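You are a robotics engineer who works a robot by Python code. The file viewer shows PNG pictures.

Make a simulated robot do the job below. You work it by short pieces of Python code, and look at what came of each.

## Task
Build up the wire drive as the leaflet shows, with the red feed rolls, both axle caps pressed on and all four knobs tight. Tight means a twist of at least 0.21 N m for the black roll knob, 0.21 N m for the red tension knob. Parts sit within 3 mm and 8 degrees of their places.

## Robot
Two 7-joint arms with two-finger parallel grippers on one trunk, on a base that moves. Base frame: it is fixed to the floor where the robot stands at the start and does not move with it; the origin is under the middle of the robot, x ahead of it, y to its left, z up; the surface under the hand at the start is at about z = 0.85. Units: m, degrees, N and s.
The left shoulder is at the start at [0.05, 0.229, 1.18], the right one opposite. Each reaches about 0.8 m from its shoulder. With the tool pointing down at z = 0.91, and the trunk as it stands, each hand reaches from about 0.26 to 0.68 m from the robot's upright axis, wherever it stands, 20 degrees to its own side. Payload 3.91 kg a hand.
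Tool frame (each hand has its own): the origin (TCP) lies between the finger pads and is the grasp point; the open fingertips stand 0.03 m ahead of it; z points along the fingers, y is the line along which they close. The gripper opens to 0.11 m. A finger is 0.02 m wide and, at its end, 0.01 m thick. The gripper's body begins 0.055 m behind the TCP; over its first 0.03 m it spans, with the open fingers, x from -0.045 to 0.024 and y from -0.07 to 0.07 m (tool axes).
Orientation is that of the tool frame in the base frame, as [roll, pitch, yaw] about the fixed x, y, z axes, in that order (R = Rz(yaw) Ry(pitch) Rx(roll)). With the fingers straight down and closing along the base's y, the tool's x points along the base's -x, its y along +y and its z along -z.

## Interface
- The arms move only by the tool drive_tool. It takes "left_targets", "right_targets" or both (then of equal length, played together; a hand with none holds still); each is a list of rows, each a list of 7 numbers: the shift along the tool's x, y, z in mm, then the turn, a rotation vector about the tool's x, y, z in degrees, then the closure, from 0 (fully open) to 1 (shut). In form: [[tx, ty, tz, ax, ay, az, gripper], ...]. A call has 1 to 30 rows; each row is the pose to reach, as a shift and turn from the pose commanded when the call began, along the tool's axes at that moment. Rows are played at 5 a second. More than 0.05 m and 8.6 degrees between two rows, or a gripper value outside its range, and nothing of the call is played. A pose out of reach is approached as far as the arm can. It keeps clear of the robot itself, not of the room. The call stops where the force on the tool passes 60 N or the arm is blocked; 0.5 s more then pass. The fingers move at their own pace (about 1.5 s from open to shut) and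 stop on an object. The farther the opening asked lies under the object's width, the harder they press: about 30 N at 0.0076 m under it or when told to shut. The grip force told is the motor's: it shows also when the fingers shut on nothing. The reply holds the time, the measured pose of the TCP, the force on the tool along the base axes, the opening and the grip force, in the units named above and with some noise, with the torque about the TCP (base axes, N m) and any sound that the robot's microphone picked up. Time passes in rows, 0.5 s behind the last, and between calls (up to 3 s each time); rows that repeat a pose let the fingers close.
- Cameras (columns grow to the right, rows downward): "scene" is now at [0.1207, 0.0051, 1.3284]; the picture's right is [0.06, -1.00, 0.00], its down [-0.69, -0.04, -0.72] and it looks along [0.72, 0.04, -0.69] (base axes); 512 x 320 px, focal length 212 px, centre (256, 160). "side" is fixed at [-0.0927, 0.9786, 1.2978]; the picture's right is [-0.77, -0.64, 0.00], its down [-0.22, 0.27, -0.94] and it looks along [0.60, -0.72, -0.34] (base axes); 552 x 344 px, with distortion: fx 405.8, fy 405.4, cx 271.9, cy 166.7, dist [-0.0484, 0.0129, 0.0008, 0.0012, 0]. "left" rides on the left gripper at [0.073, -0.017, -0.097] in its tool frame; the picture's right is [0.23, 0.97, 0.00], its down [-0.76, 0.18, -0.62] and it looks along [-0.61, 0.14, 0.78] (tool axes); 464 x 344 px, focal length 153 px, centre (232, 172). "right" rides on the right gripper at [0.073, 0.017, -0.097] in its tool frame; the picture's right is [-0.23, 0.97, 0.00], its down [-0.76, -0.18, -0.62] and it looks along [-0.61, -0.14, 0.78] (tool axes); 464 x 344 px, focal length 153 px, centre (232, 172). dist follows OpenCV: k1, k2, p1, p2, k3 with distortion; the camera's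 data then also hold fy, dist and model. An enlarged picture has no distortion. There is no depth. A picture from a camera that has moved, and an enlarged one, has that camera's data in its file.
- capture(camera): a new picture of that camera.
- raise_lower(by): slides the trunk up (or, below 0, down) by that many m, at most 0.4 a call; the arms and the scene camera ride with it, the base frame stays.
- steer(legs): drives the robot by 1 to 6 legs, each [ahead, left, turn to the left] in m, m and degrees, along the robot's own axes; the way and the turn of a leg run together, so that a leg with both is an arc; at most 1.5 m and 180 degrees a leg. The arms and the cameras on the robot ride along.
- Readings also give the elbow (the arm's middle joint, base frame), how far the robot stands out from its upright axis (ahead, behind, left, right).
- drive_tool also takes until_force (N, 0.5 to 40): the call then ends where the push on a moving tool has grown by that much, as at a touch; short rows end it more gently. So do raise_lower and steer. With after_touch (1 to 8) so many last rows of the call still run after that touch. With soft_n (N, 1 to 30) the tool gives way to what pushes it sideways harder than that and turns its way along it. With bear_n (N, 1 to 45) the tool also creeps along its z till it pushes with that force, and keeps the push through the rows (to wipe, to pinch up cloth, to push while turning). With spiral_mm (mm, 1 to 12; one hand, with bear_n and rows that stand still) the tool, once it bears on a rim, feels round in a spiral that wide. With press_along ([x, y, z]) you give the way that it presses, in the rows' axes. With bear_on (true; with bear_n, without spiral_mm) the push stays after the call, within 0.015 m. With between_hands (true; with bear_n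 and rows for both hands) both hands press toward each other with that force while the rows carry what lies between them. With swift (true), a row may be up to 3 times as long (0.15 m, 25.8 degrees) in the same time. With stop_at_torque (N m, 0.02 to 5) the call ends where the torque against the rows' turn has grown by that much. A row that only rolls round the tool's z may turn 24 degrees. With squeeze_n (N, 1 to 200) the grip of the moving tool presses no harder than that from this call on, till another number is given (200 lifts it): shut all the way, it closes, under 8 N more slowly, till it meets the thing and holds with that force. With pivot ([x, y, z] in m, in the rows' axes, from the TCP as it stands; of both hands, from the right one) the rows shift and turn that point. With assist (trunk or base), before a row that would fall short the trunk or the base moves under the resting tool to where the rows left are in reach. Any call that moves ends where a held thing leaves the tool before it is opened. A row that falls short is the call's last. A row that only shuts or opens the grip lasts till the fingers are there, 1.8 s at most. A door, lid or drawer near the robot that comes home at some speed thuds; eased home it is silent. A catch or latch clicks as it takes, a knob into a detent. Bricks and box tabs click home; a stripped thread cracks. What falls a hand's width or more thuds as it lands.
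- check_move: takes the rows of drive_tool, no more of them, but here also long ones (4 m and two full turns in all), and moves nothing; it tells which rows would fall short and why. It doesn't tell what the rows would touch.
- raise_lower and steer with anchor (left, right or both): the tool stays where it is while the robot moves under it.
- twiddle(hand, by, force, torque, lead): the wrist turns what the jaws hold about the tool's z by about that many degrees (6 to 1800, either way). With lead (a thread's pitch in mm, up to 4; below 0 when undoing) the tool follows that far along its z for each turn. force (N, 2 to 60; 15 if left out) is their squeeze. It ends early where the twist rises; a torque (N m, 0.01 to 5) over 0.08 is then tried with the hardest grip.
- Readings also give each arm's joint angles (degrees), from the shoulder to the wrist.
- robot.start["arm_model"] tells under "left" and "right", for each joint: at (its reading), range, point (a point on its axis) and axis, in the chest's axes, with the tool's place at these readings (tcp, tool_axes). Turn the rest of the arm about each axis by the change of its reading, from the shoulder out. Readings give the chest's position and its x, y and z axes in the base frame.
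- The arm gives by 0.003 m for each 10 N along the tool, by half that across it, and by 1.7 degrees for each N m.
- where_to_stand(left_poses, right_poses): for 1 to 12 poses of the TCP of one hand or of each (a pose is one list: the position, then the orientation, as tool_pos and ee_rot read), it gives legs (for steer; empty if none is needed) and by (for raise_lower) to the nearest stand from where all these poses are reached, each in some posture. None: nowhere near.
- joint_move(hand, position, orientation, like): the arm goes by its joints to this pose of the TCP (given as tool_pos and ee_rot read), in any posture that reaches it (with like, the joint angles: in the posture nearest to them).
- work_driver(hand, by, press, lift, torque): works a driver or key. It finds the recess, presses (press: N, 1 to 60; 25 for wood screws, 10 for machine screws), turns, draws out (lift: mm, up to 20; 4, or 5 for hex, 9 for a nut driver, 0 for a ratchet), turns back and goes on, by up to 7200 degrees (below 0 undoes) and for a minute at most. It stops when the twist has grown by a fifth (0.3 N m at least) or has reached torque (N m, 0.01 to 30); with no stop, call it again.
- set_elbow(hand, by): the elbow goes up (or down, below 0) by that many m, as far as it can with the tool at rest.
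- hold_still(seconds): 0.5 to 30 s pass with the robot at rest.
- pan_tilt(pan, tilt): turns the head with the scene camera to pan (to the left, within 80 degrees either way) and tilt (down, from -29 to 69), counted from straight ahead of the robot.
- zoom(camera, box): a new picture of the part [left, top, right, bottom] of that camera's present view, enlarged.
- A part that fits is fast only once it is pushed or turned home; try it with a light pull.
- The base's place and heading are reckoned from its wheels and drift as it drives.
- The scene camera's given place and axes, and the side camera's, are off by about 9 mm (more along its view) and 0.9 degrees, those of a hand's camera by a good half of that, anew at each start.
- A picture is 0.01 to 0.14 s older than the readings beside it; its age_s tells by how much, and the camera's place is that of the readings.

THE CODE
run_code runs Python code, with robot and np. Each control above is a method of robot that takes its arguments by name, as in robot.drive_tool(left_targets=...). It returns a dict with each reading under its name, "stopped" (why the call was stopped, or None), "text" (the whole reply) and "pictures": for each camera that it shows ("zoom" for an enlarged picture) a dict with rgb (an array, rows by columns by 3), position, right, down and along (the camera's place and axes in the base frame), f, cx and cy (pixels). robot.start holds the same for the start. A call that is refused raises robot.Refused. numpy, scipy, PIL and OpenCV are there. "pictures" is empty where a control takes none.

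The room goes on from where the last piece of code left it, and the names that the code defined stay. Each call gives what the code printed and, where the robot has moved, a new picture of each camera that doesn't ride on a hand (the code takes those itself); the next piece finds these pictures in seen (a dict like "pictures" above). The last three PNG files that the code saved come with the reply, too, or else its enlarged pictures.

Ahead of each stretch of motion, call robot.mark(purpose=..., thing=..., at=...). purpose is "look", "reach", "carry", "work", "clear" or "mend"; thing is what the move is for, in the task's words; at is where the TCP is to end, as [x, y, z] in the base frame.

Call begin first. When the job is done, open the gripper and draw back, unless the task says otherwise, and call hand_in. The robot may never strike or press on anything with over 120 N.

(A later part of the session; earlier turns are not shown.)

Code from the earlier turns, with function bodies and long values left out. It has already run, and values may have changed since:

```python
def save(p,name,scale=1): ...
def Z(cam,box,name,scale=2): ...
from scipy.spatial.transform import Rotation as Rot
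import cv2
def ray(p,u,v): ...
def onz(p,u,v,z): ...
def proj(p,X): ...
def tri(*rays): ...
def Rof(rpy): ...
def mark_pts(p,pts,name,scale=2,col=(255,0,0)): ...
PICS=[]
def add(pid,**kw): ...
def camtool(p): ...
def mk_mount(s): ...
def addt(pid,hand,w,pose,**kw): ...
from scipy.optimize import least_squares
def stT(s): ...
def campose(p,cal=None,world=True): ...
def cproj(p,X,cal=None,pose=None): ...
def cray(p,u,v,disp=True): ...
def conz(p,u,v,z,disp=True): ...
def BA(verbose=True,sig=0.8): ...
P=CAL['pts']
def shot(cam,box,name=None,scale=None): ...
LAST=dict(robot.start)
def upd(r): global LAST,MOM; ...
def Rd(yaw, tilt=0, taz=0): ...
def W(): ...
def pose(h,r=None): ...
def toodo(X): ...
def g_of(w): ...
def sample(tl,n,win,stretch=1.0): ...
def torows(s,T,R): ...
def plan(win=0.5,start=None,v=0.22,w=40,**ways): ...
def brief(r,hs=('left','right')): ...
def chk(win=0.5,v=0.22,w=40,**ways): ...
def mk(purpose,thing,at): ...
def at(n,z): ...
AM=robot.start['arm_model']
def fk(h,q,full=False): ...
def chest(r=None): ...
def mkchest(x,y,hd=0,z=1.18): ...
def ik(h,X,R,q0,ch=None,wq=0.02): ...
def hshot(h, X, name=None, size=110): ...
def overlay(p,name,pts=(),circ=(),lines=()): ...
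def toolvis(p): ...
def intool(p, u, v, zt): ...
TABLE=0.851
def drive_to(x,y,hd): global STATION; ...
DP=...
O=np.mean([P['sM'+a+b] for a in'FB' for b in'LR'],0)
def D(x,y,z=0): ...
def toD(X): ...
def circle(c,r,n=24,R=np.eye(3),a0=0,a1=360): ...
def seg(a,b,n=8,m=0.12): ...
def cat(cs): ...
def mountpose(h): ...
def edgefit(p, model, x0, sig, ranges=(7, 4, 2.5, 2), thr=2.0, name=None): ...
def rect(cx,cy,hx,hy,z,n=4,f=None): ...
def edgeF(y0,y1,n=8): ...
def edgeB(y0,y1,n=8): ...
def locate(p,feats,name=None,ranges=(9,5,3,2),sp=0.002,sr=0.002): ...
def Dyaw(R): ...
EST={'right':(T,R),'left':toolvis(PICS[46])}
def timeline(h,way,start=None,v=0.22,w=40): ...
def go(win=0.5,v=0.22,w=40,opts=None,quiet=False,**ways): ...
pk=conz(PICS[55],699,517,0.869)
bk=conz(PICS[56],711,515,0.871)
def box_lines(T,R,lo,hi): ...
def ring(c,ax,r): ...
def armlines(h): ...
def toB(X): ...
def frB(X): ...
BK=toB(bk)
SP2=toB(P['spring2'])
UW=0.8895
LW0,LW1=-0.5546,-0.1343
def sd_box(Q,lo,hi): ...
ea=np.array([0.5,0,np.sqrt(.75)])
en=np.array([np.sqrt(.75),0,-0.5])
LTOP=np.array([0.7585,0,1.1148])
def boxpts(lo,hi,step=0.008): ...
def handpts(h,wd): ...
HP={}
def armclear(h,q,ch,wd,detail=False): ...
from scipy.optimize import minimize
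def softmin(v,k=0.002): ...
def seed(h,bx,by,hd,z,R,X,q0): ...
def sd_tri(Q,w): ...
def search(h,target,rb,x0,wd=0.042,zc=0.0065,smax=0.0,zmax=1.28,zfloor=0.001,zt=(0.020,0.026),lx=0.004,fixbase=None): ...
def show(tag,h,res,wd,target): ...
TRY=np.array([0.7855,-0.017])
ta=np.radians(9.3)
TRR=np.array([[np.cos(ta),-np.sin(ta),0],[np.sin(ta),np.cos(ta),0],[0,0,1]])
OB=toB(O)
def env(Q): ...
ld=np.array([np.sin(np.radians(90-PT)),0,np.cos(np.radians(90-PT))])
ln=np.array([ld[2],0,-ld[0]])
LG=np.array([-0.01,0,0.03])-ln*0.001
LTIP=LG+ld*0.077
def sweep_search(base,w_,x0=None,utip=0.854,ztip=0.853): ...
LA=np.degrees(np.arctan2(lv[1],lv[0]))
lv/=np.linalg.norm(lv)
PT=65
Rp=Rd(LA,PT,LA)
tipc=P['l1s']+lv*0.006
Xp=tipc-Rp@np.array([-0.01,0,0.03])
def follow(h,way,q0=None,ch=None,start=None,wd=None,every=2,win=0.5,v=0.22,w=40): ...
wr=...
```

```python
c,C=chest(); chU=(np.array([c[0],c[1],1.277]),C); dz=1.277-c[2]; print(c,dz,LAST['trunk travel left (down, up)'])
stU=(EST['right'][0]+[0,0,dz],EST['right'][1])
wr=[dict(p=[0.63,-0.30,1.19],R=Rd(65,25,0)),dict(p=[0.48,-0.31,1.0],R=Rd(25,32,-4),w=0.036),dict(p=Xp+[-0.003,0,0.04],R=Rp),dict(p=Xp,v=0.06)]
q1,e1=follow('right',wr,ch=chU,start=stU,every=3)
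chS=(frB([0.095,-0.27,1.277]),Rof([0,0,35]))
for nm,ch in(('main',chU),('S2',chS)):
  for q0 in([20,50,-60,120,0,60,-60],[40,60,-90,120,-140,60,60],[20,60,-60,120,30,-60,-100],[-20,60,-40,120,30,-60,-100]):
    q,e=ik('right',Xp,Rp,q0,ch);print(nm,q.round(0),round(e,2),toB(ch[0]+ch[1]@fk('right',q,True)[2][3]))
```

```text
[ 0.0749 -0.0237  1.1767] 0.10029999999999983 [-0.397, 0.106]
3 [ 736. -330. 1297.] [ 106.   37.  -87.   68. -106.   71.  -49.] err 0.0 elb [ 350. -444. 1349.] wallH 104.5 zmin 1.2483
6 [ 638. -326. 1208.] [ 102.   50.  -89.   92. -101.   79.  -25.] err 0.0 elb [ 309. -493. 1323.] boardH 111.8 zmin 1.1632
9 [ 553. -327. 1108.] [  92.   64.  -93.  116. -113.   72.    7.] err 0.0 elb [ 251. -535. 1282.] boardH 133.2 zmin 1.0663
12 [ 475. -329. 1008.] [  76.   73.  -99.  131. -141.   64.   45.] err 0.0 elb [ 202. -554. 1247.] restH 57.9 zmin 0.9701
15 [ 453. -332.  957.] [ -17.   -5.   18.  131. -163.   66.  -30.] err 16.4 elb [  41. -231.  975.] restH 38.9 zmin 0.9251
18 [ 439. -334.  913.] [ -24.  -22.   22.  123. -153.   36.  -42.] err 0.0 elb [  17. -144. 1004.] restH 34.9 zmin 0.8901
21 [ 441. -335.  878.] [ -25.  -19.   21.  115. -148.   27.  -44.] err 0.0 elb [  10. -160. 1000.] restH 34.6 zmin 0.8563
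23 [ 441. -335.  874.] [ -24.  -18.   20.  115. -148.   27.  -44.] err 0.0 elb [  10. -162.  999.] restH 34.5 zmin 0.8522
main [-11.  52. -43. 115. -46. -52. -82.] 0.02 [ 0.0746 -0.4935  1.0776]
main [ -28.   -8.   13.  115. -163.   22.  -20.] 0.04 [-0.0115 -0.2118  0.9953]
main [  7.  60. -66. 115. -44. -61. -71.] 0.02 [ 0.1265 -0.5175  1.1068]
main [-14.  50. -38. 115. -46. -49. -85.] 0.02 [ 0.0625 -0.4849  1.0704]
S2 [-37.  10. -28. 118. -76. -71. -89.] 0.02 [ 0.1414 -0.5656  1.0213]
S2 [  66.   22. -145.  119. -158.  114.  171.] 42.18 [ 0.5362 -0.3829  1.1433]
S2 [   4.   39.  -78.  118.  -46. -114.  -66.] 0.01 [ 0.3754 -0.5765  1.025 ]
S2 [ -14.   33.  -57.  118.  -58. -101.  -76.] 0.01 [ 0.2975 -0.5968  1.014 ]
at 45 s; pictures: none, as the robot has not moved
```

```python
mk('clear','second white gear',[0.48,0.18,1.02])
r=go(left=[dict(w=0.054,t=0.4),dict(d=[0,0,0.05],v=0.1),dict(p=[0.49,0.05,1.02],R=Rd(-95),w=0.04),dict(p=[0.48,0.18,1.02],R=Rd(-105),w=0.03)])
mk('reach','lever, as a rake for the pinion',Xp)
c0=chest()[0]
r=upd(robot.raise_lower(by=0.10)); brief(r); print(r['chest position'],r['trunk travel left (down, up)'])
for h in EST: EST[h]=pose(h)
Xpre=Xp+[-0.003,0,0.045]
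q,e=ik('right',Xpre,Rp,[7,60,-66,115,-44,-61,-71]);print(q.round(0),e)
qa=np.array(LAST['right_joint angles']);ch=chest()
for s in np.linspace(0,1,11):
    qq=qa*(1-s)+q*s;T,R=fk('right',qq);d,zm=armclear('right',qq,ch,0.054,True);k=min(d,key=d.get);print(round(s,1),toB(ch[0]+ch[1]@T),k,d[k],round(zm,3))
hshot('scene',D(0,0,10),'a.png',size=110);
```

```text
left reading - command [ 1.3 -2.2 -0.3] 
t 47.9 stopped: None
  left [ 481.3  177.8 1019.7] [-179.8   -0.2 -105.1] F [-0.4, -0.1, 0.2] M [0.03, 0.03, 0.0] w 0.0303 gf 0.1 q [83.4, 52.6, -76.0, 116.2, -89.8, 99.4, -40.9] elb [0.3336, 0.4326, 1.1604]
  * left joints allow a turn about the tool's z of : [130.0, -210.0]
t 49.7 stopped: None
  left [ 482.1  177.4 1118.4] [-179.8   -0.1 -105.1] F [-0.4, -0.1, -0.1] M [-0.02, -0.04, -0.03] w 0.0303 gf 0.1 q [83.5, 52.6, -76.4, 116.3, -89.9, 99.1, -40.9] elb [0.3358, 0.431, 1.2602]
  right [ 807.1 -300.9 1346.1] [130.1  -0.1  90. ] F [0.4, 0.0, -0.4] M [0.0, -0.01, 0.0] w 0.0531 gf 0.0 q [106.6, 26.9, -83.1, 47.1, -106.0, 63.5, -68.5] elb [0.3898, -0.3815, 1.3627]
[0.0722, -0.025, 1.2787] [-0.497, 0.006]
[  8.  65. -65. 123. -39. -64. -75.] 0.0009402120724675126
0.0 [ 0.7943 -0.3316  1.3461] wallH 47.5 1.298
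0.1 [ 0.8031 -0.2897  1.2677] wallH 38.3 1.218
0.2 [ 0.7926 -0.2538  1.2011] wallH 48.7 1.152
0.3 [ 0.7687 -0.2283  1.1474] boardH 0.6 1.102
0.4 [ 0.7369 -0.2155  1.1047] boardH -1.7 1.064
0.5 [ 0.7006 -0.216   1.0692] boardH -1.9 1.029
0.6 [ 0.6608 -0.2284  1.037 ] boardH 7.4 0.995
0.7 [ 0.6167 -0.2499  1.0054] restH 16.0 0.964
0.8 [ 0.566  -0.2771  0.9737] restH 13.8 0.937
0.9 [ 0.5069 -0.3063  0.9436] restH 0.9 0.916
1.0 [ 0.4383 -0.3345  0.9189] restH 27.0 0.897
a.png = pic 63 scene f 986.0
at 50 s; pictures: scene, side, a.png
```

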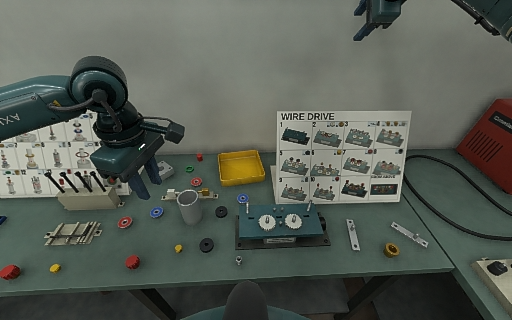

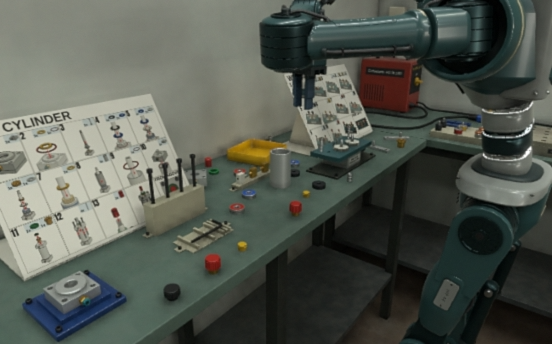

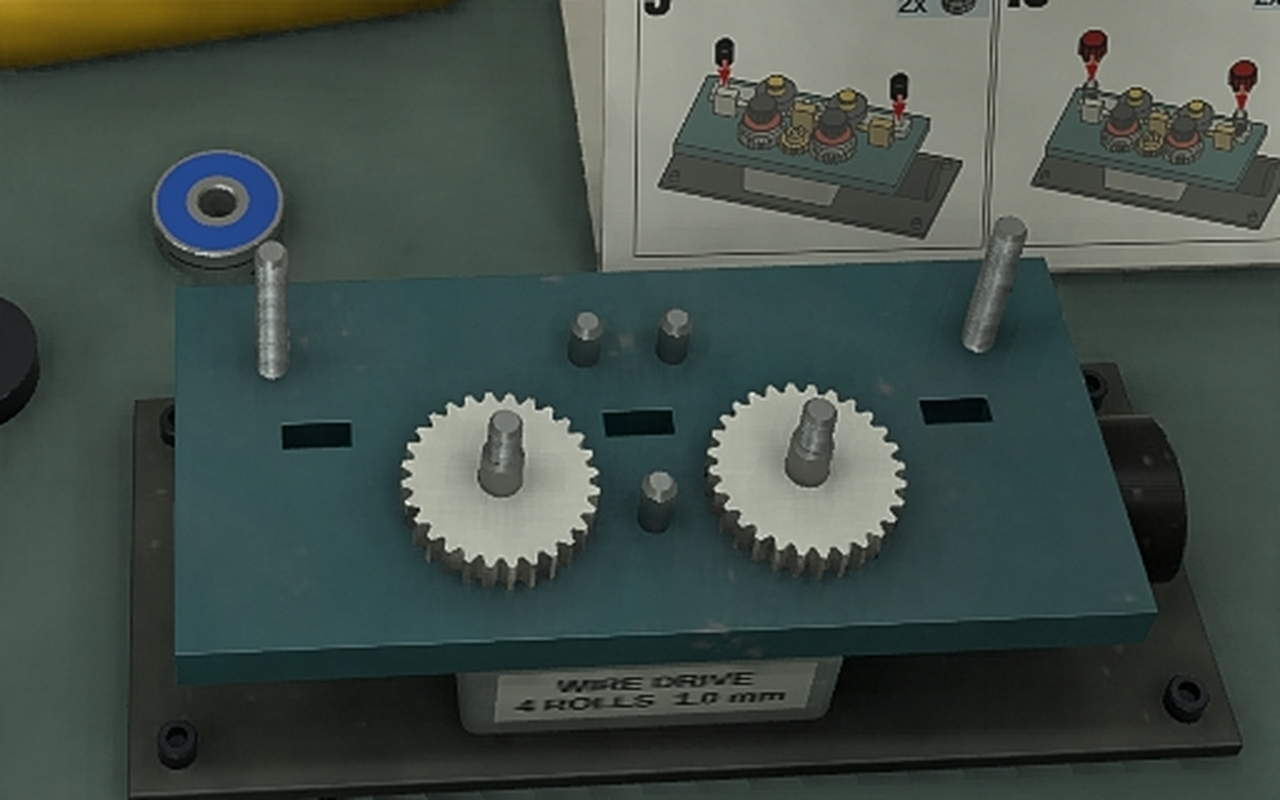

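```python
def jpath(h,qa,qb,ch=None,wd=0.054,n=11,pr=True):
    ch=ch or chest();out=[]
    for s in np.linspace(0,1,n):
        qq=np.array(qa)*(1-s)+np.array(qb)*s;T,R=fk(h,qq);d,zm=armclear(h,qq,ch,wd,True);k=min(d,key=d.get);out.append((round(s,1),(toB(ch[0]+ch[1]@T)*1000).round(0),k,d[k],round(zm,3)))
    if pr:
        for o in out: print(*o)
    return out
Xpre=Xp+[-0.003,0,0.05]
qpre,e=ik('right',Xpre,Rp,[7,60,-66,115,-44,-61,-71])
for Xm,Rm_ in(([0.56,-0.36,1.15],Rd(70,50,5)),([0.52,-0.36,1.10],Rd(60,45,10)),([0.52,-0.34,1.12],Rd(75,55,20))):
    wr=[dict(p=[0.68,-0.32,1.25],R=Rd(82,50,3)),dict(p=Xm,R=Rm_,w=0.036)]
    qm,e1=follow('right',wr,every=50); o=jpath('right',qm,qpre,wd=0.036,pr=False); print([ (x[1].tolist(),x[3]) for x in o[::2]]); chk(right=wr)
```

```text
10 [ 545. -382. 1150.] [  88.   82.  -89.  125. -127.   51.  -15.] err 0.0 elb [ 155. -564. 1277.] boardH 167.5 zmin 1.1073
[([545.0, -382.0, 1150.0], 167.5), ([522.0, -277.0, 1101.0], 109.4), ([504.0, -217.0, 1092.0], 104.5), ([506.0, -217.0, 1078.0], 93.0), ([500.0, -266.0, 1020.0], 49.0), ([438.0, -335.0, 924.0], 36.0)]
10 rows: every row is in reach
12 [ 505. -380. 1100.] [  83.   87.  -93.  129. -126.   46.   -6.] err 0.0 elb [ 126. -567. 1274.] restH 164.3 zmin 1.0585
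[([505.0, -380.0, 1100.0], 164.3), ([488.0, -282.0, 1072.0], 85.9), ([481.0, -226.0, 1074.0], 91.4), ([492.0, -226.0, 1065.0], 91.4), ([492.0, -271.0, 1013.0], 44.0), ([438.0, -335.0, 924.0], 36.0)]
12 rows: every row is in reach
11 [ 506. -361. 1120.] [  82.   91.  -93.  130. -127.   32.  -18.] err 0.0 elb [ 107. -567. 1276.] restH 169.3 zmin 1.0786
[([506.0, -360.0, 1120.0], 169.3), ([491.0, -279.0, 1098.0], 108.3), ([487.0, -237.0, 1095.0], 110.4), ([496.0, -242.0, 1076.0], 101.3), ([492.0, -282.0, 1017.0], 51.0), ([438.0, -335.0, 924.0], 36.0)]
11 rows: every row is in reach
at 50 s; pictures: scene, side
```

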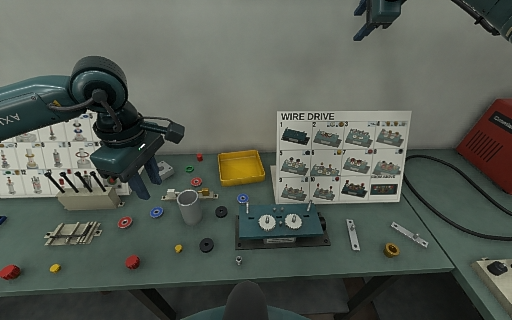

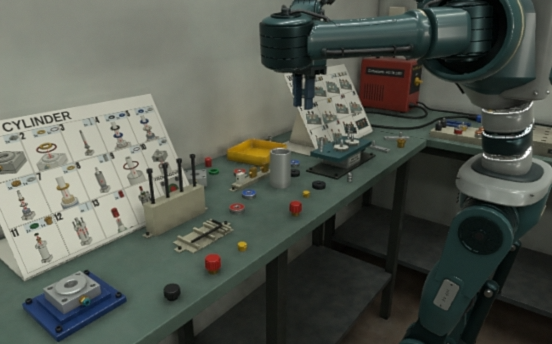

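```python
ld=np.array([np.sin(np.radians(90-PT)),0,np.cos(np.radians(90-PT))]); ln=np.array([ld[2],0,-ld[0]])
LG=np.array([-0.01,0,0.03])-ln*0.0012; LTIP=LG+ld*0.080
def sweep_search(ch,w_,x0=None,utip=0.853,ztip=0.855,nz=0.25,nu=(-0.05,0.15)):
    h='right';rg=np.array(AM[h]['range']);Xt=frB([utip,w_,ztip])
    def f(x):
        v,T,R,Q1=armclear(h,x*10,ch,0.02);e=T+R@LTIP-Xt;n=toB(R@ln)
        return -softmin(v)*1000+2e6*(e@e)+2e4*(max(n[0]-nu[1],nu[0]-n[0],0)**2+max(abs(n[2])-nz,0)**2)
    if x0 is None:
        R=Rd(92,10,0);x0=ik(h,Xt-R@LTIP,R,[100,50,-60,55,-40,50,-60],ch)[0]/10
    s=minimize(f,x0,method='SLSQP',bounds=[((a+4)/10,(c-4)/10) for a,c in rg],options=dict(maxiter=250,eps=1e-4))
    v,T,R,Q1=armclear(h,s.x*10,ch,0.02);print(w_,round(s.fun,1),(s.x*10).round(0),'z',toB(R[:,2]).round(3),'x',toB(R[:,0]).round(3),'n',toB(R@ln).round(2),list(armclear(h,s.x*10,ch,0.02,True)[0].values()));return s.x,T,R
for w_ in(-0.362,-0.48): sweep_search(chS,w_)
sweep_search(chS,-0.362,nu=(-0.3,0.3))
mk('reach','lever, as a rake for the pinion',Xp)
r=go(right=[dict(p=[0.68,-0.32,1.25],R=Rd(82,50,3)),dict(p=[0.56,-0.36,1.15],R=Rd(70,50,5),w=0.036)])
o=jpath('right',LAST['right_joint angles'],qpre,wd=0.036,pr=False);print(min(x[3] for x in o))
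def jmove(h,X,R,like):
    A,b=W();r=upd(robot.joint_move(hand=h,position=toodo(X).tolist(),orientation=Rot.from_matrix(A.T@R).as_euler('xyz',degrees=True).tolist(),like=[float(x) for x in like]))
    Tm,Rm=pose(h);EST[h]=(np.array(X),R) if np.linalg.norm(Tm-X)<0.005 else (Tm,Rm);print('reading - command',((Tm-X)*1000).round(1));brief(r,(h,));return r
if min(x[3] for x in o)>25:
    r=jmove('right',Xpre,Rp,qpre)
    p=hshot('right',P['l1s']+[0.02,0,0.02],size=200);overlay(p,'a.png',[P[n] for n in('l1s','l1p','l1a','l1c1','l1c2','l2s','l2p','l2a','bush','pFR','boltFR')])
    p=hshot('scene',P['l1s']+[0,0,0.03],size=120);overlay(p,'b.png',[P[n] for n in('l1s','l1p','l1a','l1c1','l1c2','l2s','l2p','l2a','bush','pFR','boltFR')])
```

```text
-0.362 -7.4 [  78.   46.  -95.   51. -103.   74.  -43.] z [ 0.166 -0.192 -0.967] x [ 0.104  0.979 -0.177] n [0.02 0.97 0.25] [8.7, 46.8, 27.1, 8.7, 99.6, 115.9, 216.8, 272.3]
-0.48 -8.1 [  76.   60.  -94.   56. -102.   69.  -56.] z [ 0.172 -0.185 -0.967] x [ 0.026  0.983 -0.183] n [-0.05  0.97  0.24] [9.6, 48.4, 27.6, 9.6, 26.5, 69.0, 274.2, 300.3]
-0.362 -3.7 [  76.   42.  -91.   48. -110.   77.  -59.] z [ 0.191 -0.27  -0.944] x [-0.191  0.933 -0.305] n [-0.25  0.96  0.12] [4.9, 47.4, 29.2, 4.9, 69.9, 98.3, 198.5, 263.3]
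right reading - command [-2.6  0.2  0.9] 
t 52.1 stopped: None
  right [ 557.4 -359.8 1150.9] [132.6 -19.   78.6] F [0.5, 0.6, 0.6] M [0.03, 0.0, -0.01] w 0.0366 gf 0.0 q [85.2, 82.2, -86.1, 125.3, -127.2, 51.8, -14.9] elb [0.1726, -0.563, 1.2746]
  * right joints allow a turn about the tool's z of : [190.0, -160.0]
34.6
reading - command [ 0.6 -0.3  0.5]
t 55.4 stopped: None
  right [ 451.9 -317.   924.4] [179.4 -64.8  -7.7] F [0.4, 0.3, -0.5] M [-0.03, 0.01, 0.03] w 0.0366 gf 0.1 q [8.1, 65.1, -64.0, 124.6, -37.6, -64.0, -76.8] elb [0.1411, -0.5306, 1.1338]
a.png = pic 64 right
b.png = pic 65 scene
at 55 s; pictures: scene, side, a.png, b.png
```

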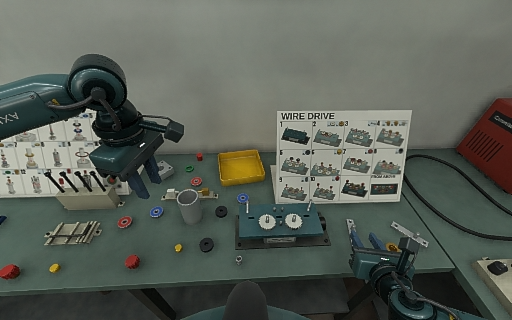

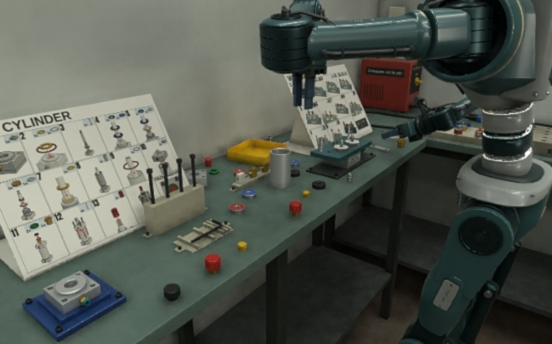

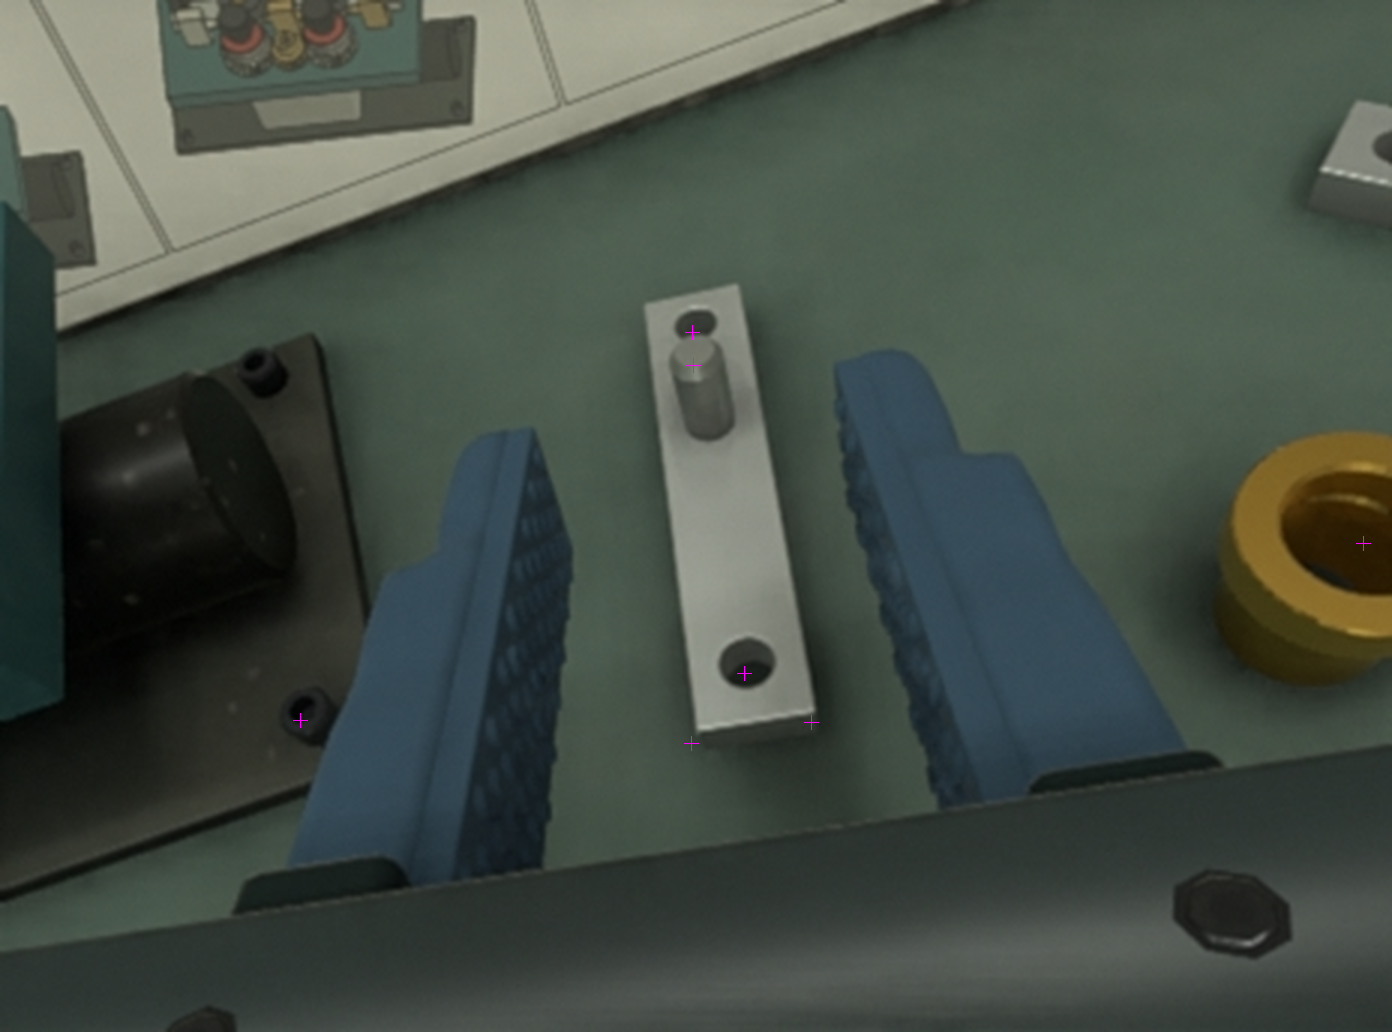

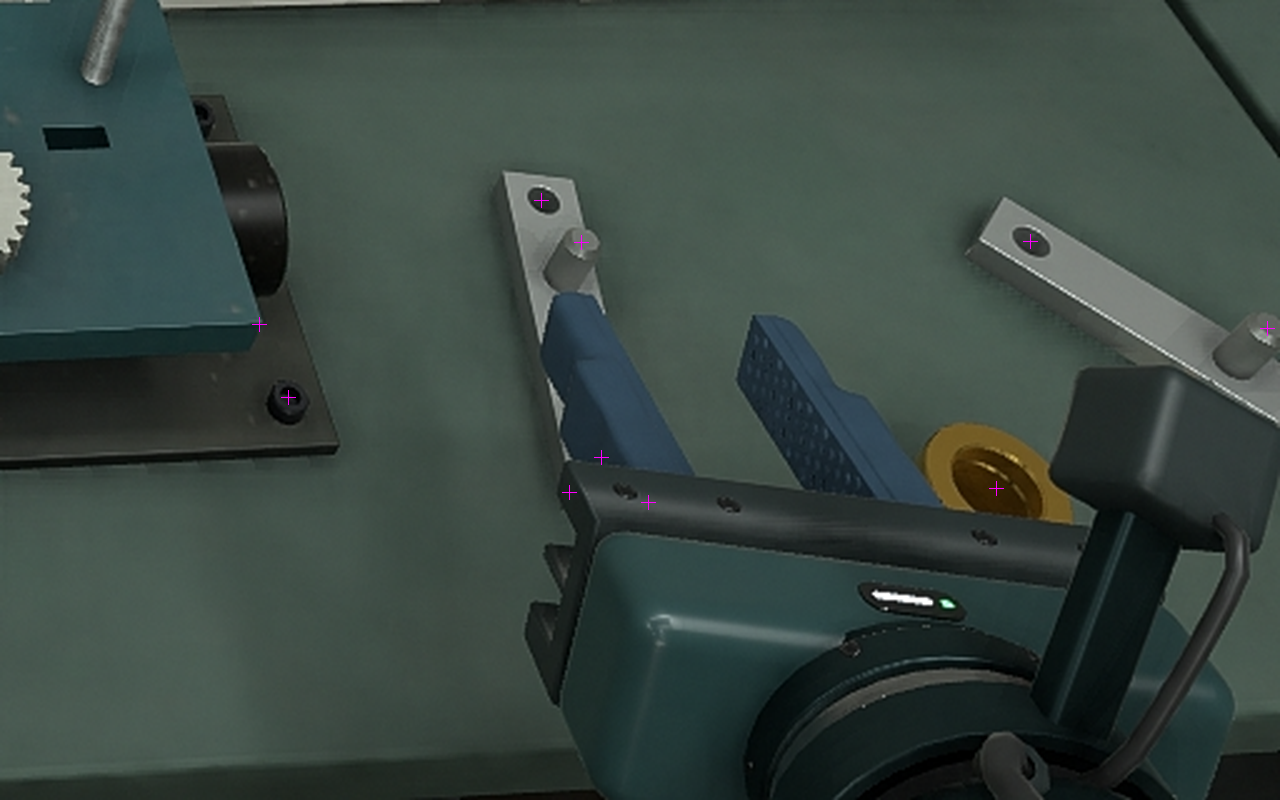

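```python
def pnp(p,sp=0.0015,sr=0.002,**kw):
    R0,t0=campose(p);T0,Rt0=toolvis(p) if p['cam'] in('left','right') else (t0,R0)
    Xs=np.array([P[k] for k in kw]);uv=np.array(list(kw.values()))/p['scale']
    def ps(x):
        Q=cv2.Rodrigues(np.array(x[3:]))[0]; return Q@R0,T0+x[:3]+Q@(t0-T0)
    s=least_squares(lambda x:np.concatenate([(cproj(p,Xs,pose=ps(x))-uv).ravel()/0.8,x[:3]/sp,x[3:]/sr]),np.zeros(6),x_scale=0.001)
    x=s.x;p['fit']=ps(x);print('pnp shift',(x[:3]*1000).round(2),np.degrees(x[3:]).round(2),'rms',np.sqrt(np.mean(s.fun[:-6]**2)).round(2))
    return T0+x[:3],cv2.Rodrigues(x[3:])[0]@Rt0
def fonz(p,u,v,z):
    R,t=p['fit'];d=R@np.array([(u/p['scale']-p['cx'])/p['f'],(v/p['scale']-p['cy'])/p['f'],1]);return t+d*(z-t[2])/d[2]
T,R=pnp(PICS[64],l1s=(747,663),l1p=(696,324),l1a=(695,352),l1c1=(696,732),l1c2=(815,711),boltFR=(303,711));print(T,EST['right'][0],pose('right')[0])
EST['right']=(T,R)
Xg=Xp-lv*0.002
r=go(win=0.4,opts=dict(squeeze_n=45),right=[dict(p=Xg+[0,0,0.015],R=Rp,v=0.08,w=0.032),dict(p=Xg,v=0.04),dict(t=0.3),dict(g=1.0,t=0.3),dict(t=0.6)])
p=hshot('right',P['l1s']+[0.02,0,0.0],'a.png',size=150)
p=hshot('side',P['l1s']+[0.0,0,0.01],'b.png',size=80)
```

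```text
pnp shift [-1.29  1.05 -1.03] [0.01 0.01 0.  ] rms 0.44
[ 0.4503 -0.3157  0.9239] [ 0.4513 -0.3168  0.9239] [ 0.4519 -0.317   0.9244]
right reading - command [ 0.1 -0.6  1.6] 
t 58.6 stopped: None
  right [ 452.5 -317.1  875.5] [-179.6  -65.1   -8.6] F [-0.3, -0.4, 0.5] M [0.0, 0.0, -0.02] w 0.0193 gf 29.8 q [6.5, 59.7, -65.3, 114.6, -44.3, -60.4, -71.4] elb [0.1421, -0.5153, 1.1079]
  * left_mean force : [0.05, 0.03, -0.01]
  * right_mean force : [0.33, 0.16, 0.08]
  * right joints allow a turn about the tool's z of : [340.0, -110.0]
a.png = pic 66 right f 473.5
b.png = pic 67 side f 2766.9
at 59 s; pictures: scene, side, a.png, b.png
```

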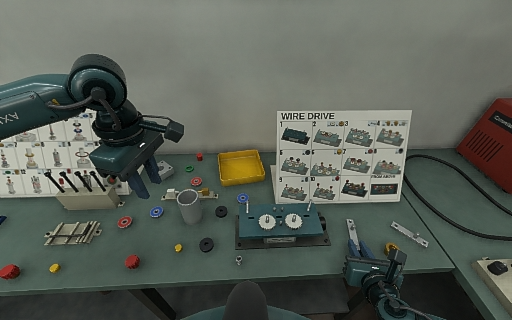

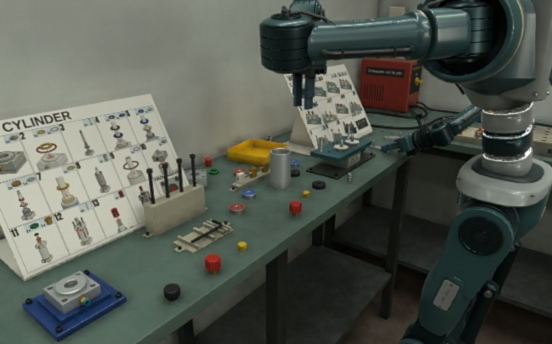

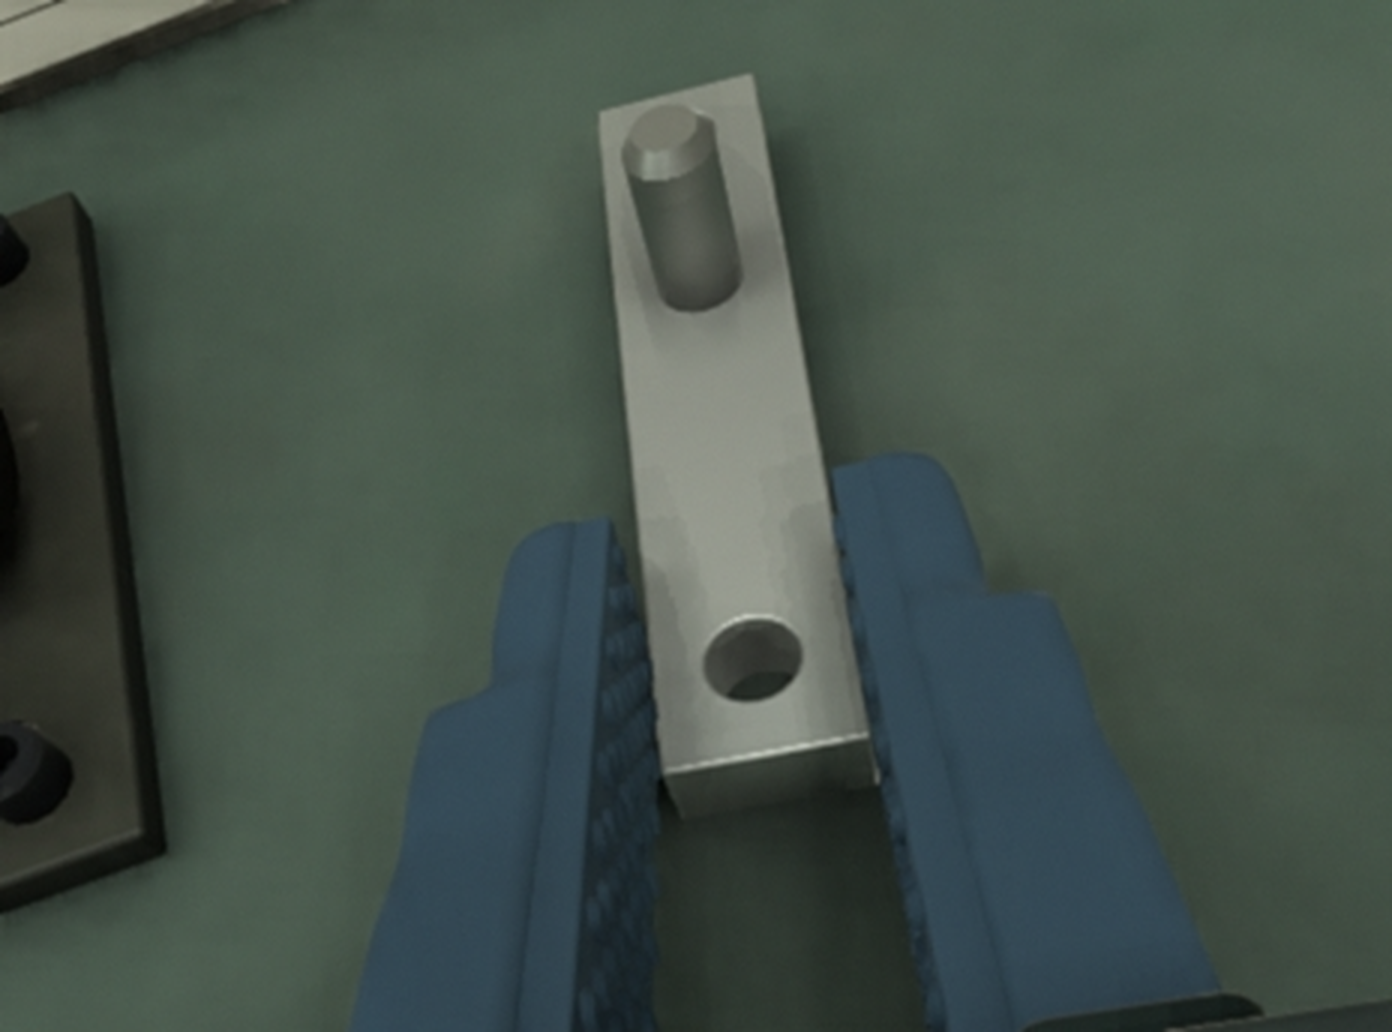

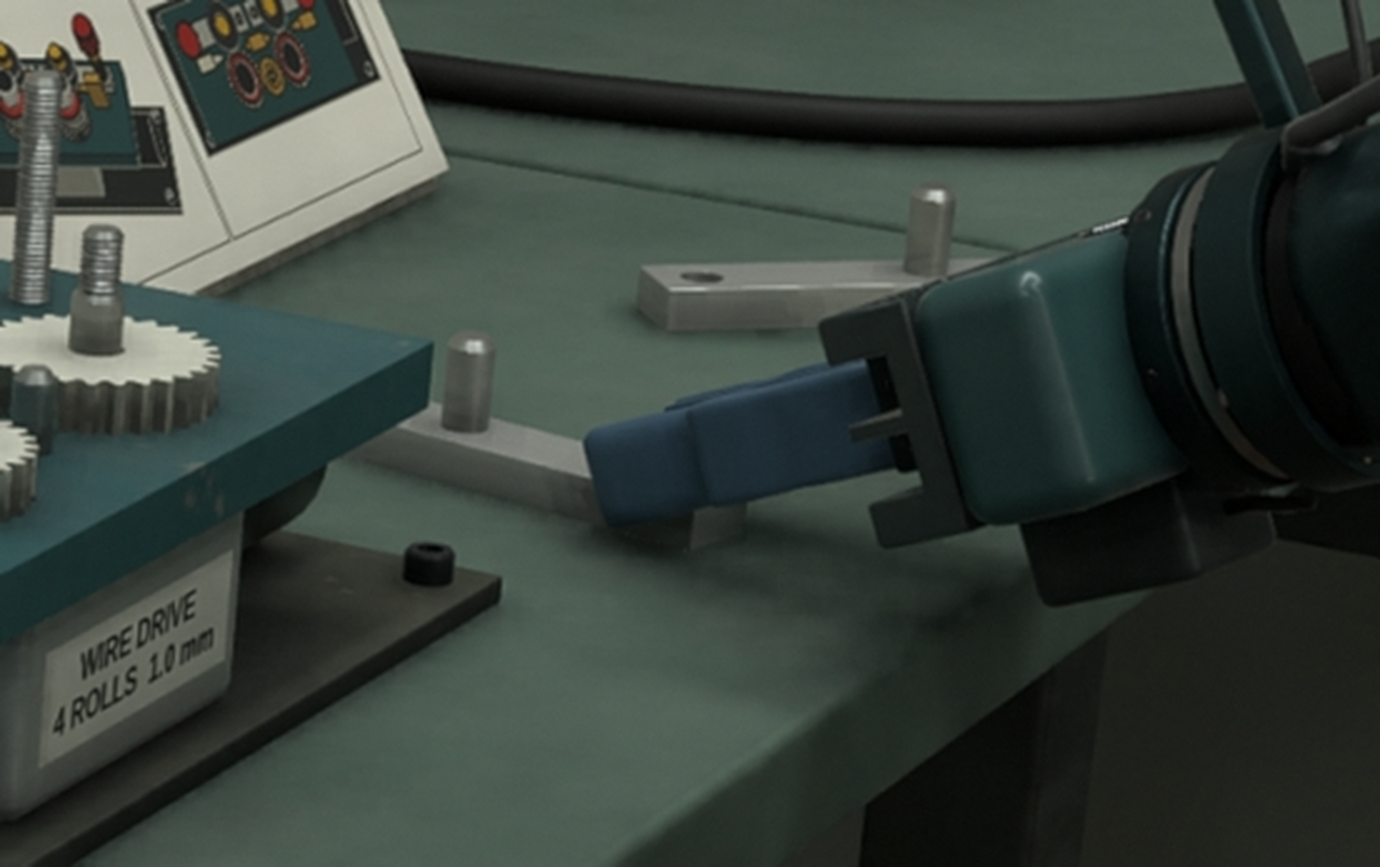

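```python
mk('carry','lever, as a rake for the pinion',[0.26,-0.62,1.13])
r=go(win=0.4,right=[dict(d=[0,0,0.03],v=0.08),dict(d=[0,-0.01,0.06],v=0.12)])
p=shot('right',PICS[66]['box'],'a.png')
_hp=handpts; EXTRA={'right':None,'left':None}
def handpts(h,wd):
    Q=_hp(h,wd); return Q if EXTRA[h] is None else np.vstack([Q,EXTRA[h]])
LR=np.column_stack([ld,[0,1,0],ln])
EXTRA['right']=LTIP+np.vstack([boxpts((-.097,-.01,0),(0,.01,.01)),boxpts((-.04,-.005,.01),(-.03,.005,.028))])@LR.T; HP.clear()
def RB(z,x):
    z=frB(np.array(z,float));z/=np.linalg.norm(z);x=frB(np.array(x,float));x-=z*(x@z);x/=np.linalg.norm(x);return np.column_stack([x,np.cross(z,x),z])
Rs_=RB([0.165,-0.19,-0.967],[0.12,0.98,-0.17])
def tipat(u,w_,z,R): return frB([u,w_,z])-R@LTIP
Rc_=RB([0.05,-0.1,-1],[0,1,0]);Xc_=tipat(0.60,-0.66,1.02,Rc_)
qc,e=ik('right',Xc_,Rc_,[85,70,-90,80,-90,75,-50],chS);print('carry',qc.round(0),e)
c,C=chest();T,R=fk('right',qc);Xcar,Rcar=c+C@T,C@R;print(toB(Xcar))
o=jpath('right',LAST['right_joint angles'],qc,wd=0.02)
w1=[dict(p=tipat(0.76,-0.69,0.93,Rs_),R=Rs_),dict(p=tipat(0.835,-0.665,0.89,Rs_),v=0.1),dict(p=tipat(0.85,-0.60,0.885,Rs_),v=0.08)]
qe,e1=follow('right',w1,qc,chS,(Xc_,Rc_),wd=0.02)
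w2=[dict(p=tipat(0.85,-0.358,0.885,Rs_),v=0.08),dict(p=tipat(0.853,-0.358,0.855,Rs_),v=0.05),dict(p=tipat(0.848,-0.48,0.855,Rs_),v=0.06)]
follow('right',w2,qe,chS,e1,wd=0.02,every=3);
```

```text
right reading - command [ 1.3 -0.4  0.2] 
t 60.3 stopped: None
  right [ 453.6 -326.9  964.1] [-179.4  -65.5   -8.7] F [-0.5, 0.5, -1.5] M [0.0, -0.01, 0.03] w 0.0193 gf 29.6 q [8.7, 71.0, -61.0, 131.1, -33.1, -64.4, -77.8] elb [0.1423, -0.5427, 1.1613]
  * right joints allow a turn about the tool's z of : [340.0, -100.0]
a.png = pic 68 right f 473.5
carry [ 84. 119. -80. 108. -92.  93. -69.] 0.006705772261200399
[ 0.2411 -0.6447  1.1249]
0.0 [ 439. -344.  964.] restH 58.9 0.941
0.1 [ 475. -335.  999.] restH 68.3 0.974
0.2 [ 495. -330. 1028.] restH 88.4 0.998
0.3 [ 500. -335. 1047.] restH 98.7 1.019
0.4 [ 495. -354. 1058.] restH 97.7 1.029
0.5 [ 482. -388. 1064.] restH 104.7 1.018
0.6 [ 459. -437. 1069.] restH 130.7 1.004
0.7 [ 424. -495. 1079.] boardH 179.3 0.997
0.8 [ 376. -555. 1092.] restH 158.1 0.997
0.9 [ 314. -607. 1109.] restH 114.3 1.006
1.0 [ 241. -645. 1125.] restH 107.1 1.02
2 [ 623. -676. 1107.] [ 83. 115. -83. 103. -95.  89. -68.] err 0.0 elb [ 321. -740. 1293.] boardH 112.2 zmin 1.0014
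4 [ 697. -687. 1061.] [ 82. 104. -90.  88. -99.  78. -67.] err 0.0 elb [ 381. -722. 1284.] boardH 56.6 zmin 0.9553
6 [ 754. -688. 1026.] [ 82.  93. -96.  73. -99.  71. -68.] err 0.0 elb [ 432. -695. 1274.] boardH 11.9 zmin 0.9209
8 [ 788. -677. 1008.] [ 81.  85. -97.  62. -96.  68. -70.] err 0.0 elb [ 467. -668. 1267.] boardH 25.9 zmin 0.9027
10 [ 815. -661.  994.] [ 80.  77. -99.  52. -93.  66. -73.] err 0.0 elb [ 495. -639. 1258.] wallH 26.4 zmin 0.8884
12 [ 824. -630.  991.] [ 80.  74. -99.  53. -94.  67. -69.] err 0.0 elb [ 505. -627. 1256.] wallH 18.0 zmin 0.8853
14 [ 830. -605.  989.] [ 81.  72. -99.  53. -95.  67. -66.] err 0.0 elb [ 513. -616. 1255.] wallH 12.1 zmin 0.8833
16 [ 830. -603.  989.] [  81.   71. -100.   53.  -95.   67.  -66.] err 0.0 elb [ 514. -615. 1255.] wallH 11.6 zmin 0.8832
3 [ 830. -575.  989.] [  81.   70. -100.   56.  -97.   68.  -61.] err 0.0 elb [ 518. -608. 1255.] wallH 11.6 zmin 0.8832
6 [ 830. -527.  989.] [  82.   66. -100.   59.  -98.   70.  -55.] err 0.0 elb [ 528. -592. 1255.] wallH 11.6 zmin 0.8832
9 [ 830. -479.  989.] [  83.   62. -101.   60.  -99.   72.  -49.] err 0.0 elb [ 539. -571. 1254.] wallH 11.6 zmin 0.8832
12 [ 830. -431.  989.] [  84.   57. -101.   59. -100.   73.  -45.] err 0.0 elb [ 551. -544. 1253.] wallH 11.6 zmin 0.8832
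15 [ 830. -383.  989.] [  84.   50. -101.   57.  -99.   74.  -41.] err 0.0 elb [ 561. -512. 1251.] wallH 11.6 zmin 0.8832
18 [ 832. -361.  972.] [  83.   46. -104.   53.  -97.   72.  -40.] err 0.0 elb [ 565. -489. 1246.] wallH 10.0 zmin 0.867
21 [ 832. -380.  959.] [  82.   48. -104.   53.  -97.   70.  -42.] err 0.0 elb [ 563. -499. 1240.] boardA 8.1 zmin 0.8532
24 [ 831. -416.  959.] [  82.   53. -104.   56.  -98.   69.  -44.] err 0.0 elb [ 556. -525. 1242.] boardA 7.2 zmin 0.8532
27 [ 830. -452.  959.] [  83.   57. -108.   57.  -96.   67.  -46.] err 0.0 elb [ 550. -547. 1249.] boardA 6.4 zmin 0.8532
30 [ 828. -482.  959.] [  83.   60. -107.   58.  -96.   66.  -49.] err 0.0 elb [ 542. -564. 1250.] boardA 5.9 zmin 0.8532
31 [ 828. -483.  959.] [  83.   61. -107.   58.  -96.   66.  -49.] err 0.0 elb [ 542. -565. 1250.] boardA 5.8 zmin 0.8532
at 60 s; pictures: scene, side, a.png
```

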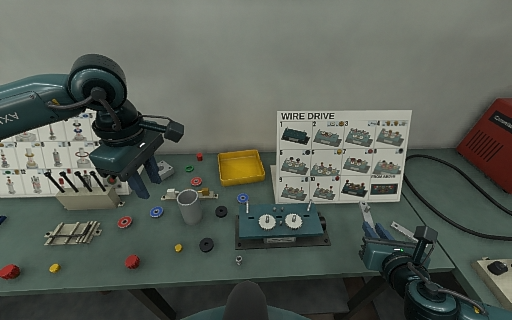

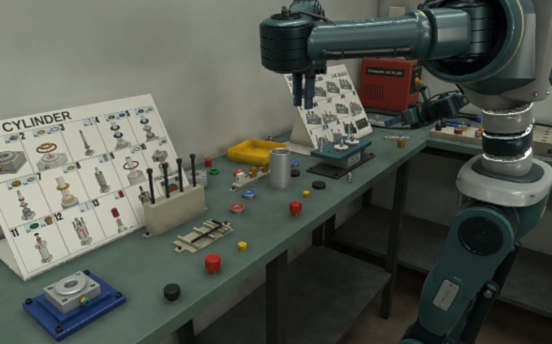

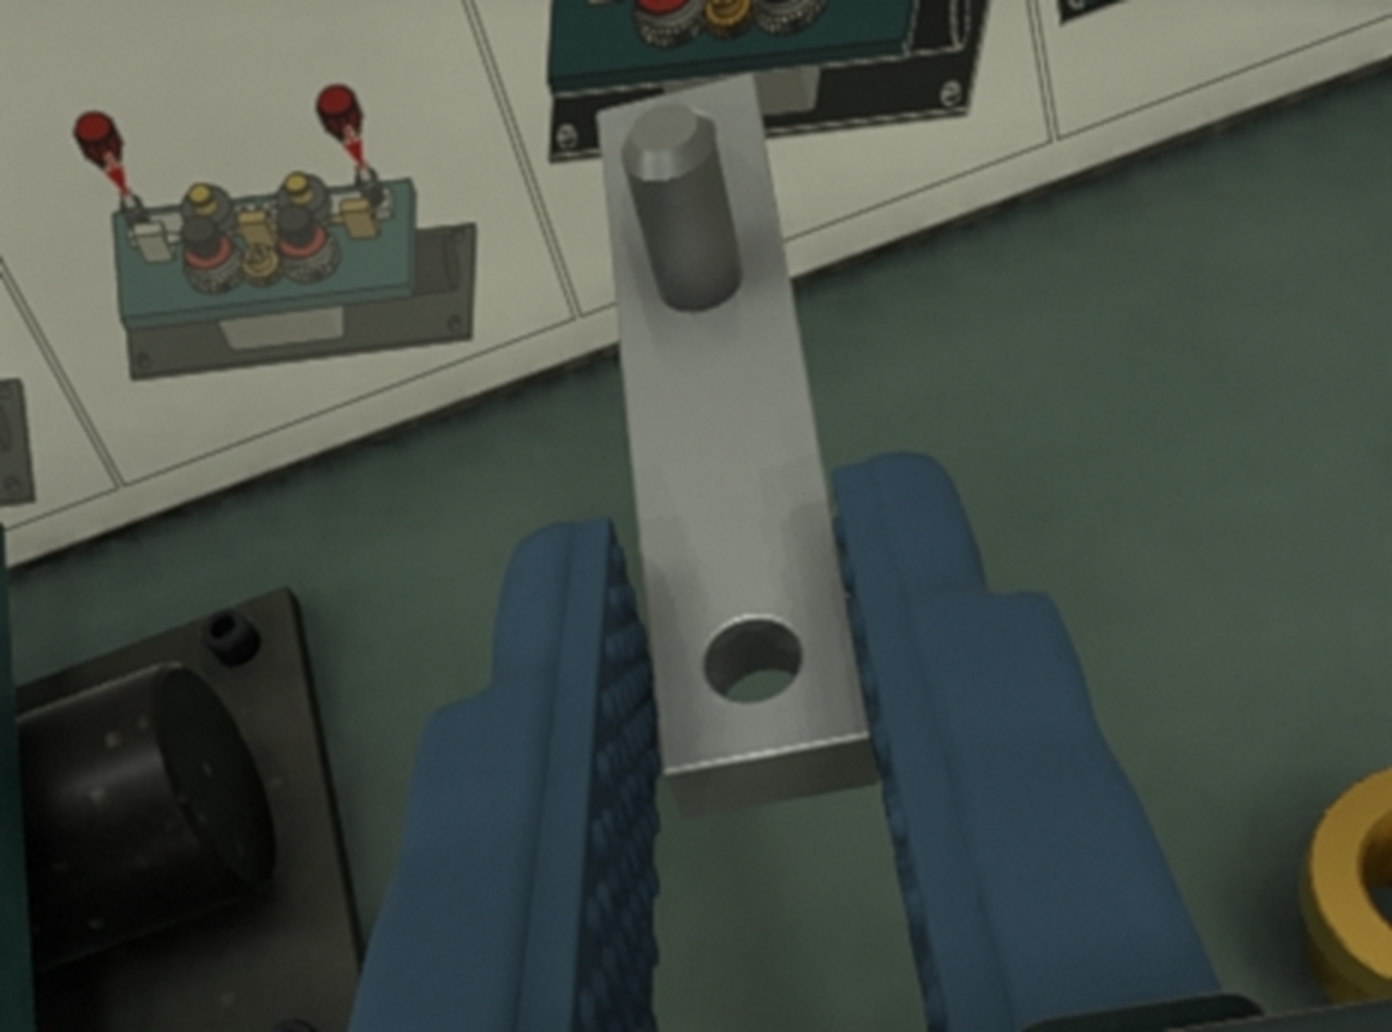

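```python
Rc_=RB([0.1,-0.15,-1],[0.05,1,0]);Xc_=tipat(0.68,-0.72,1.0,Rc_)
qc,e=ik('right',Xc_,Rc_,[85,90,-85,80,-90,75,-50],chS);print('carry',qc.round(0),e)
c,C=chest();T,R=fk('right',qc);Xcar,Rcar=c+C@T,C@R;print(toB(Xcar))
o=jpath('right',LAST['right_joint angles'],qc,wd=0.02,pr=False);print([x[3] for x in o],min(x[4] for x in o))
mk('carry','lever, as a rake for the pinion',Xcar)
r=jmove('right',Xcar,Rcar,qc)
s2=frB([0.092,-0.265,0])
mk('carry','lever, as a rake for the pinion',Xc_)
r=drive_to(s2[0],s2[1],35)
for h in EST: EST[h]=pose(h)
print(toB(chest()[0]),toB(EST['right'][0]))
p=hshot('right',frB([0.76,-0.6,0.9]),size=300);overlay(p,'a.png',[pk,bk,frB([0.607,-0.5559,0.855]),frB([0.7545,-0.5542,1.1155]),frB([0.79,-0.4756,0.854])])
p=hshot('left',D(0,0,0),size=220);overlay(p,'b.png',[P[n] for n in DP])
p=hshot('scene',frB([0.55,-0.3,0.9]),size=220);overlay(p,'c.png',[P[n] for n in DP+['l2s','l2p','bush','spring1']])
```

```text
carry [ 82. 110. -83.  87. -97.  86. -76.] 0.0024480955793326925
[ 0.2686 -0.7323  1.1049]
[58.9, 67.3, 74.3, 70.8, 70.7, 75.8, 91.8, 125.1, 83.3, 69.1, 84.2] 0.941
Traceback (most recent call last):
  File "code55", line 6, in <module>
    r=jmove('right',Xcar,Rcar,qc)
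  File "code52", line 18, in jmove
    A,b=W();r=upd(robot.joint_move(hand=h,position=toodo(X).tolist(),orientation=Rot.from_matrix(A.T@R).as_euler('xyz',degrees=True).tolist(),like=[float(x) for x in like]))
                  ~~~~~~~~~~~~~~~~^^^^^^^^^^^^^^^^^^^^^^^^^^^^^^^^^^^^^^^^^^^^^^^^^^^^^^^^^^^^^^^^^^^^^^^^^^^^^^^^^^^^^^^^^^^^^^^^^^^^^^^^^^^^^^^^^^^^^^^^^^^^^^^^^^^^^^^^^^
Refused: it found no way there; nothing moved
at 60 s; pictures: scene, side
```

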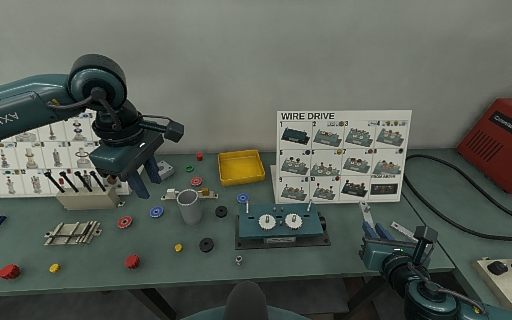

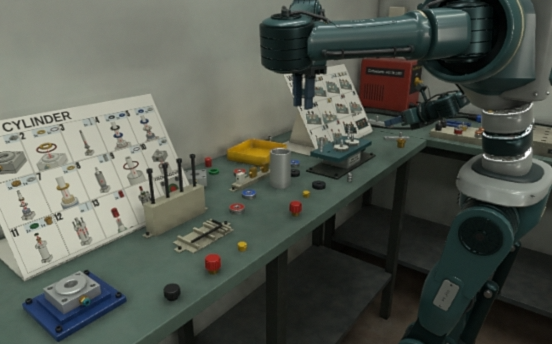

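```python
c,C=chest();cands=[]
for tip in((0.60,-0.66,1.02),(0.62,-0.58,1.05),(0.60,-0.50,1.05),(0.62,-0.42,1.10),(0.66,-0.45,1.16)):
    Xc_=tipat(*tip,Rc_);qc,e=ik('right',Xc_,Rc_,[80,70,-85,80,-90,75,-50],chS)
    T,R=fk('right',qc);o=jpath('right',LAST['right_joint angles'],qc,wd=0.02,pr=False)
    d,_=armclear('right',qc,chS,0.02,True)
    print(tip,qc.round(0),round(e,2),toB(c+C@T),'path',min(x[3] for x in o),'at S2',min(d.values()));cands.append((c+C@T,C@R,qc))
# is there a Cartesian way?
qa=np.array(LAST['right_joint angles'])
for k in(1,2):
    qb=cands[k][2];wy=[]
    for s in np.linspace(0.1,1,10):
        T,R=fk('right',qa*(1-s)+qb*s);wy.append(dict(p=c+C@T,R=C@R))
    chk(right=wy)
```

```text
(0.6, -0.66, 1.02) [ 79. 122. -78. 113. -94.  89. -62.] 0.01 [ 0.239  -0.6368  1.1249] path 58.9 at S2 127.2
(0.62, -0.58, 1.05) [ 83. 110. -73. 116. -93. 100. -49.] 0.01 [ 0.3021 -0.5837  1.1549] path 58.9 at S2 82.4
(0.6, -0.5, 1.05) [ 86. 101. -73. 125. -92. 104. -31.] 0.01 [ 0.3328 -0.5072  1.1549] path 58.9 at S2 96.8
(0.62, -0.42, 1.1) [104.  82. -82. 118. -87. 114. -20.] 0.02 [ 0.3959 -0.4541  1.2049] path 58.9 at S2 104.5
(0.66, -0.45, 1.16) [ 149.   77. -124.  104.  -83.  114.  -32.] 0.04 [ 0.4107 -0.5019  1.2649] path 58.9 at S2 99.8
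21 rows: every row is in reach
22 rows: every row is in reach
at 60 s; pictures: scene, side
```

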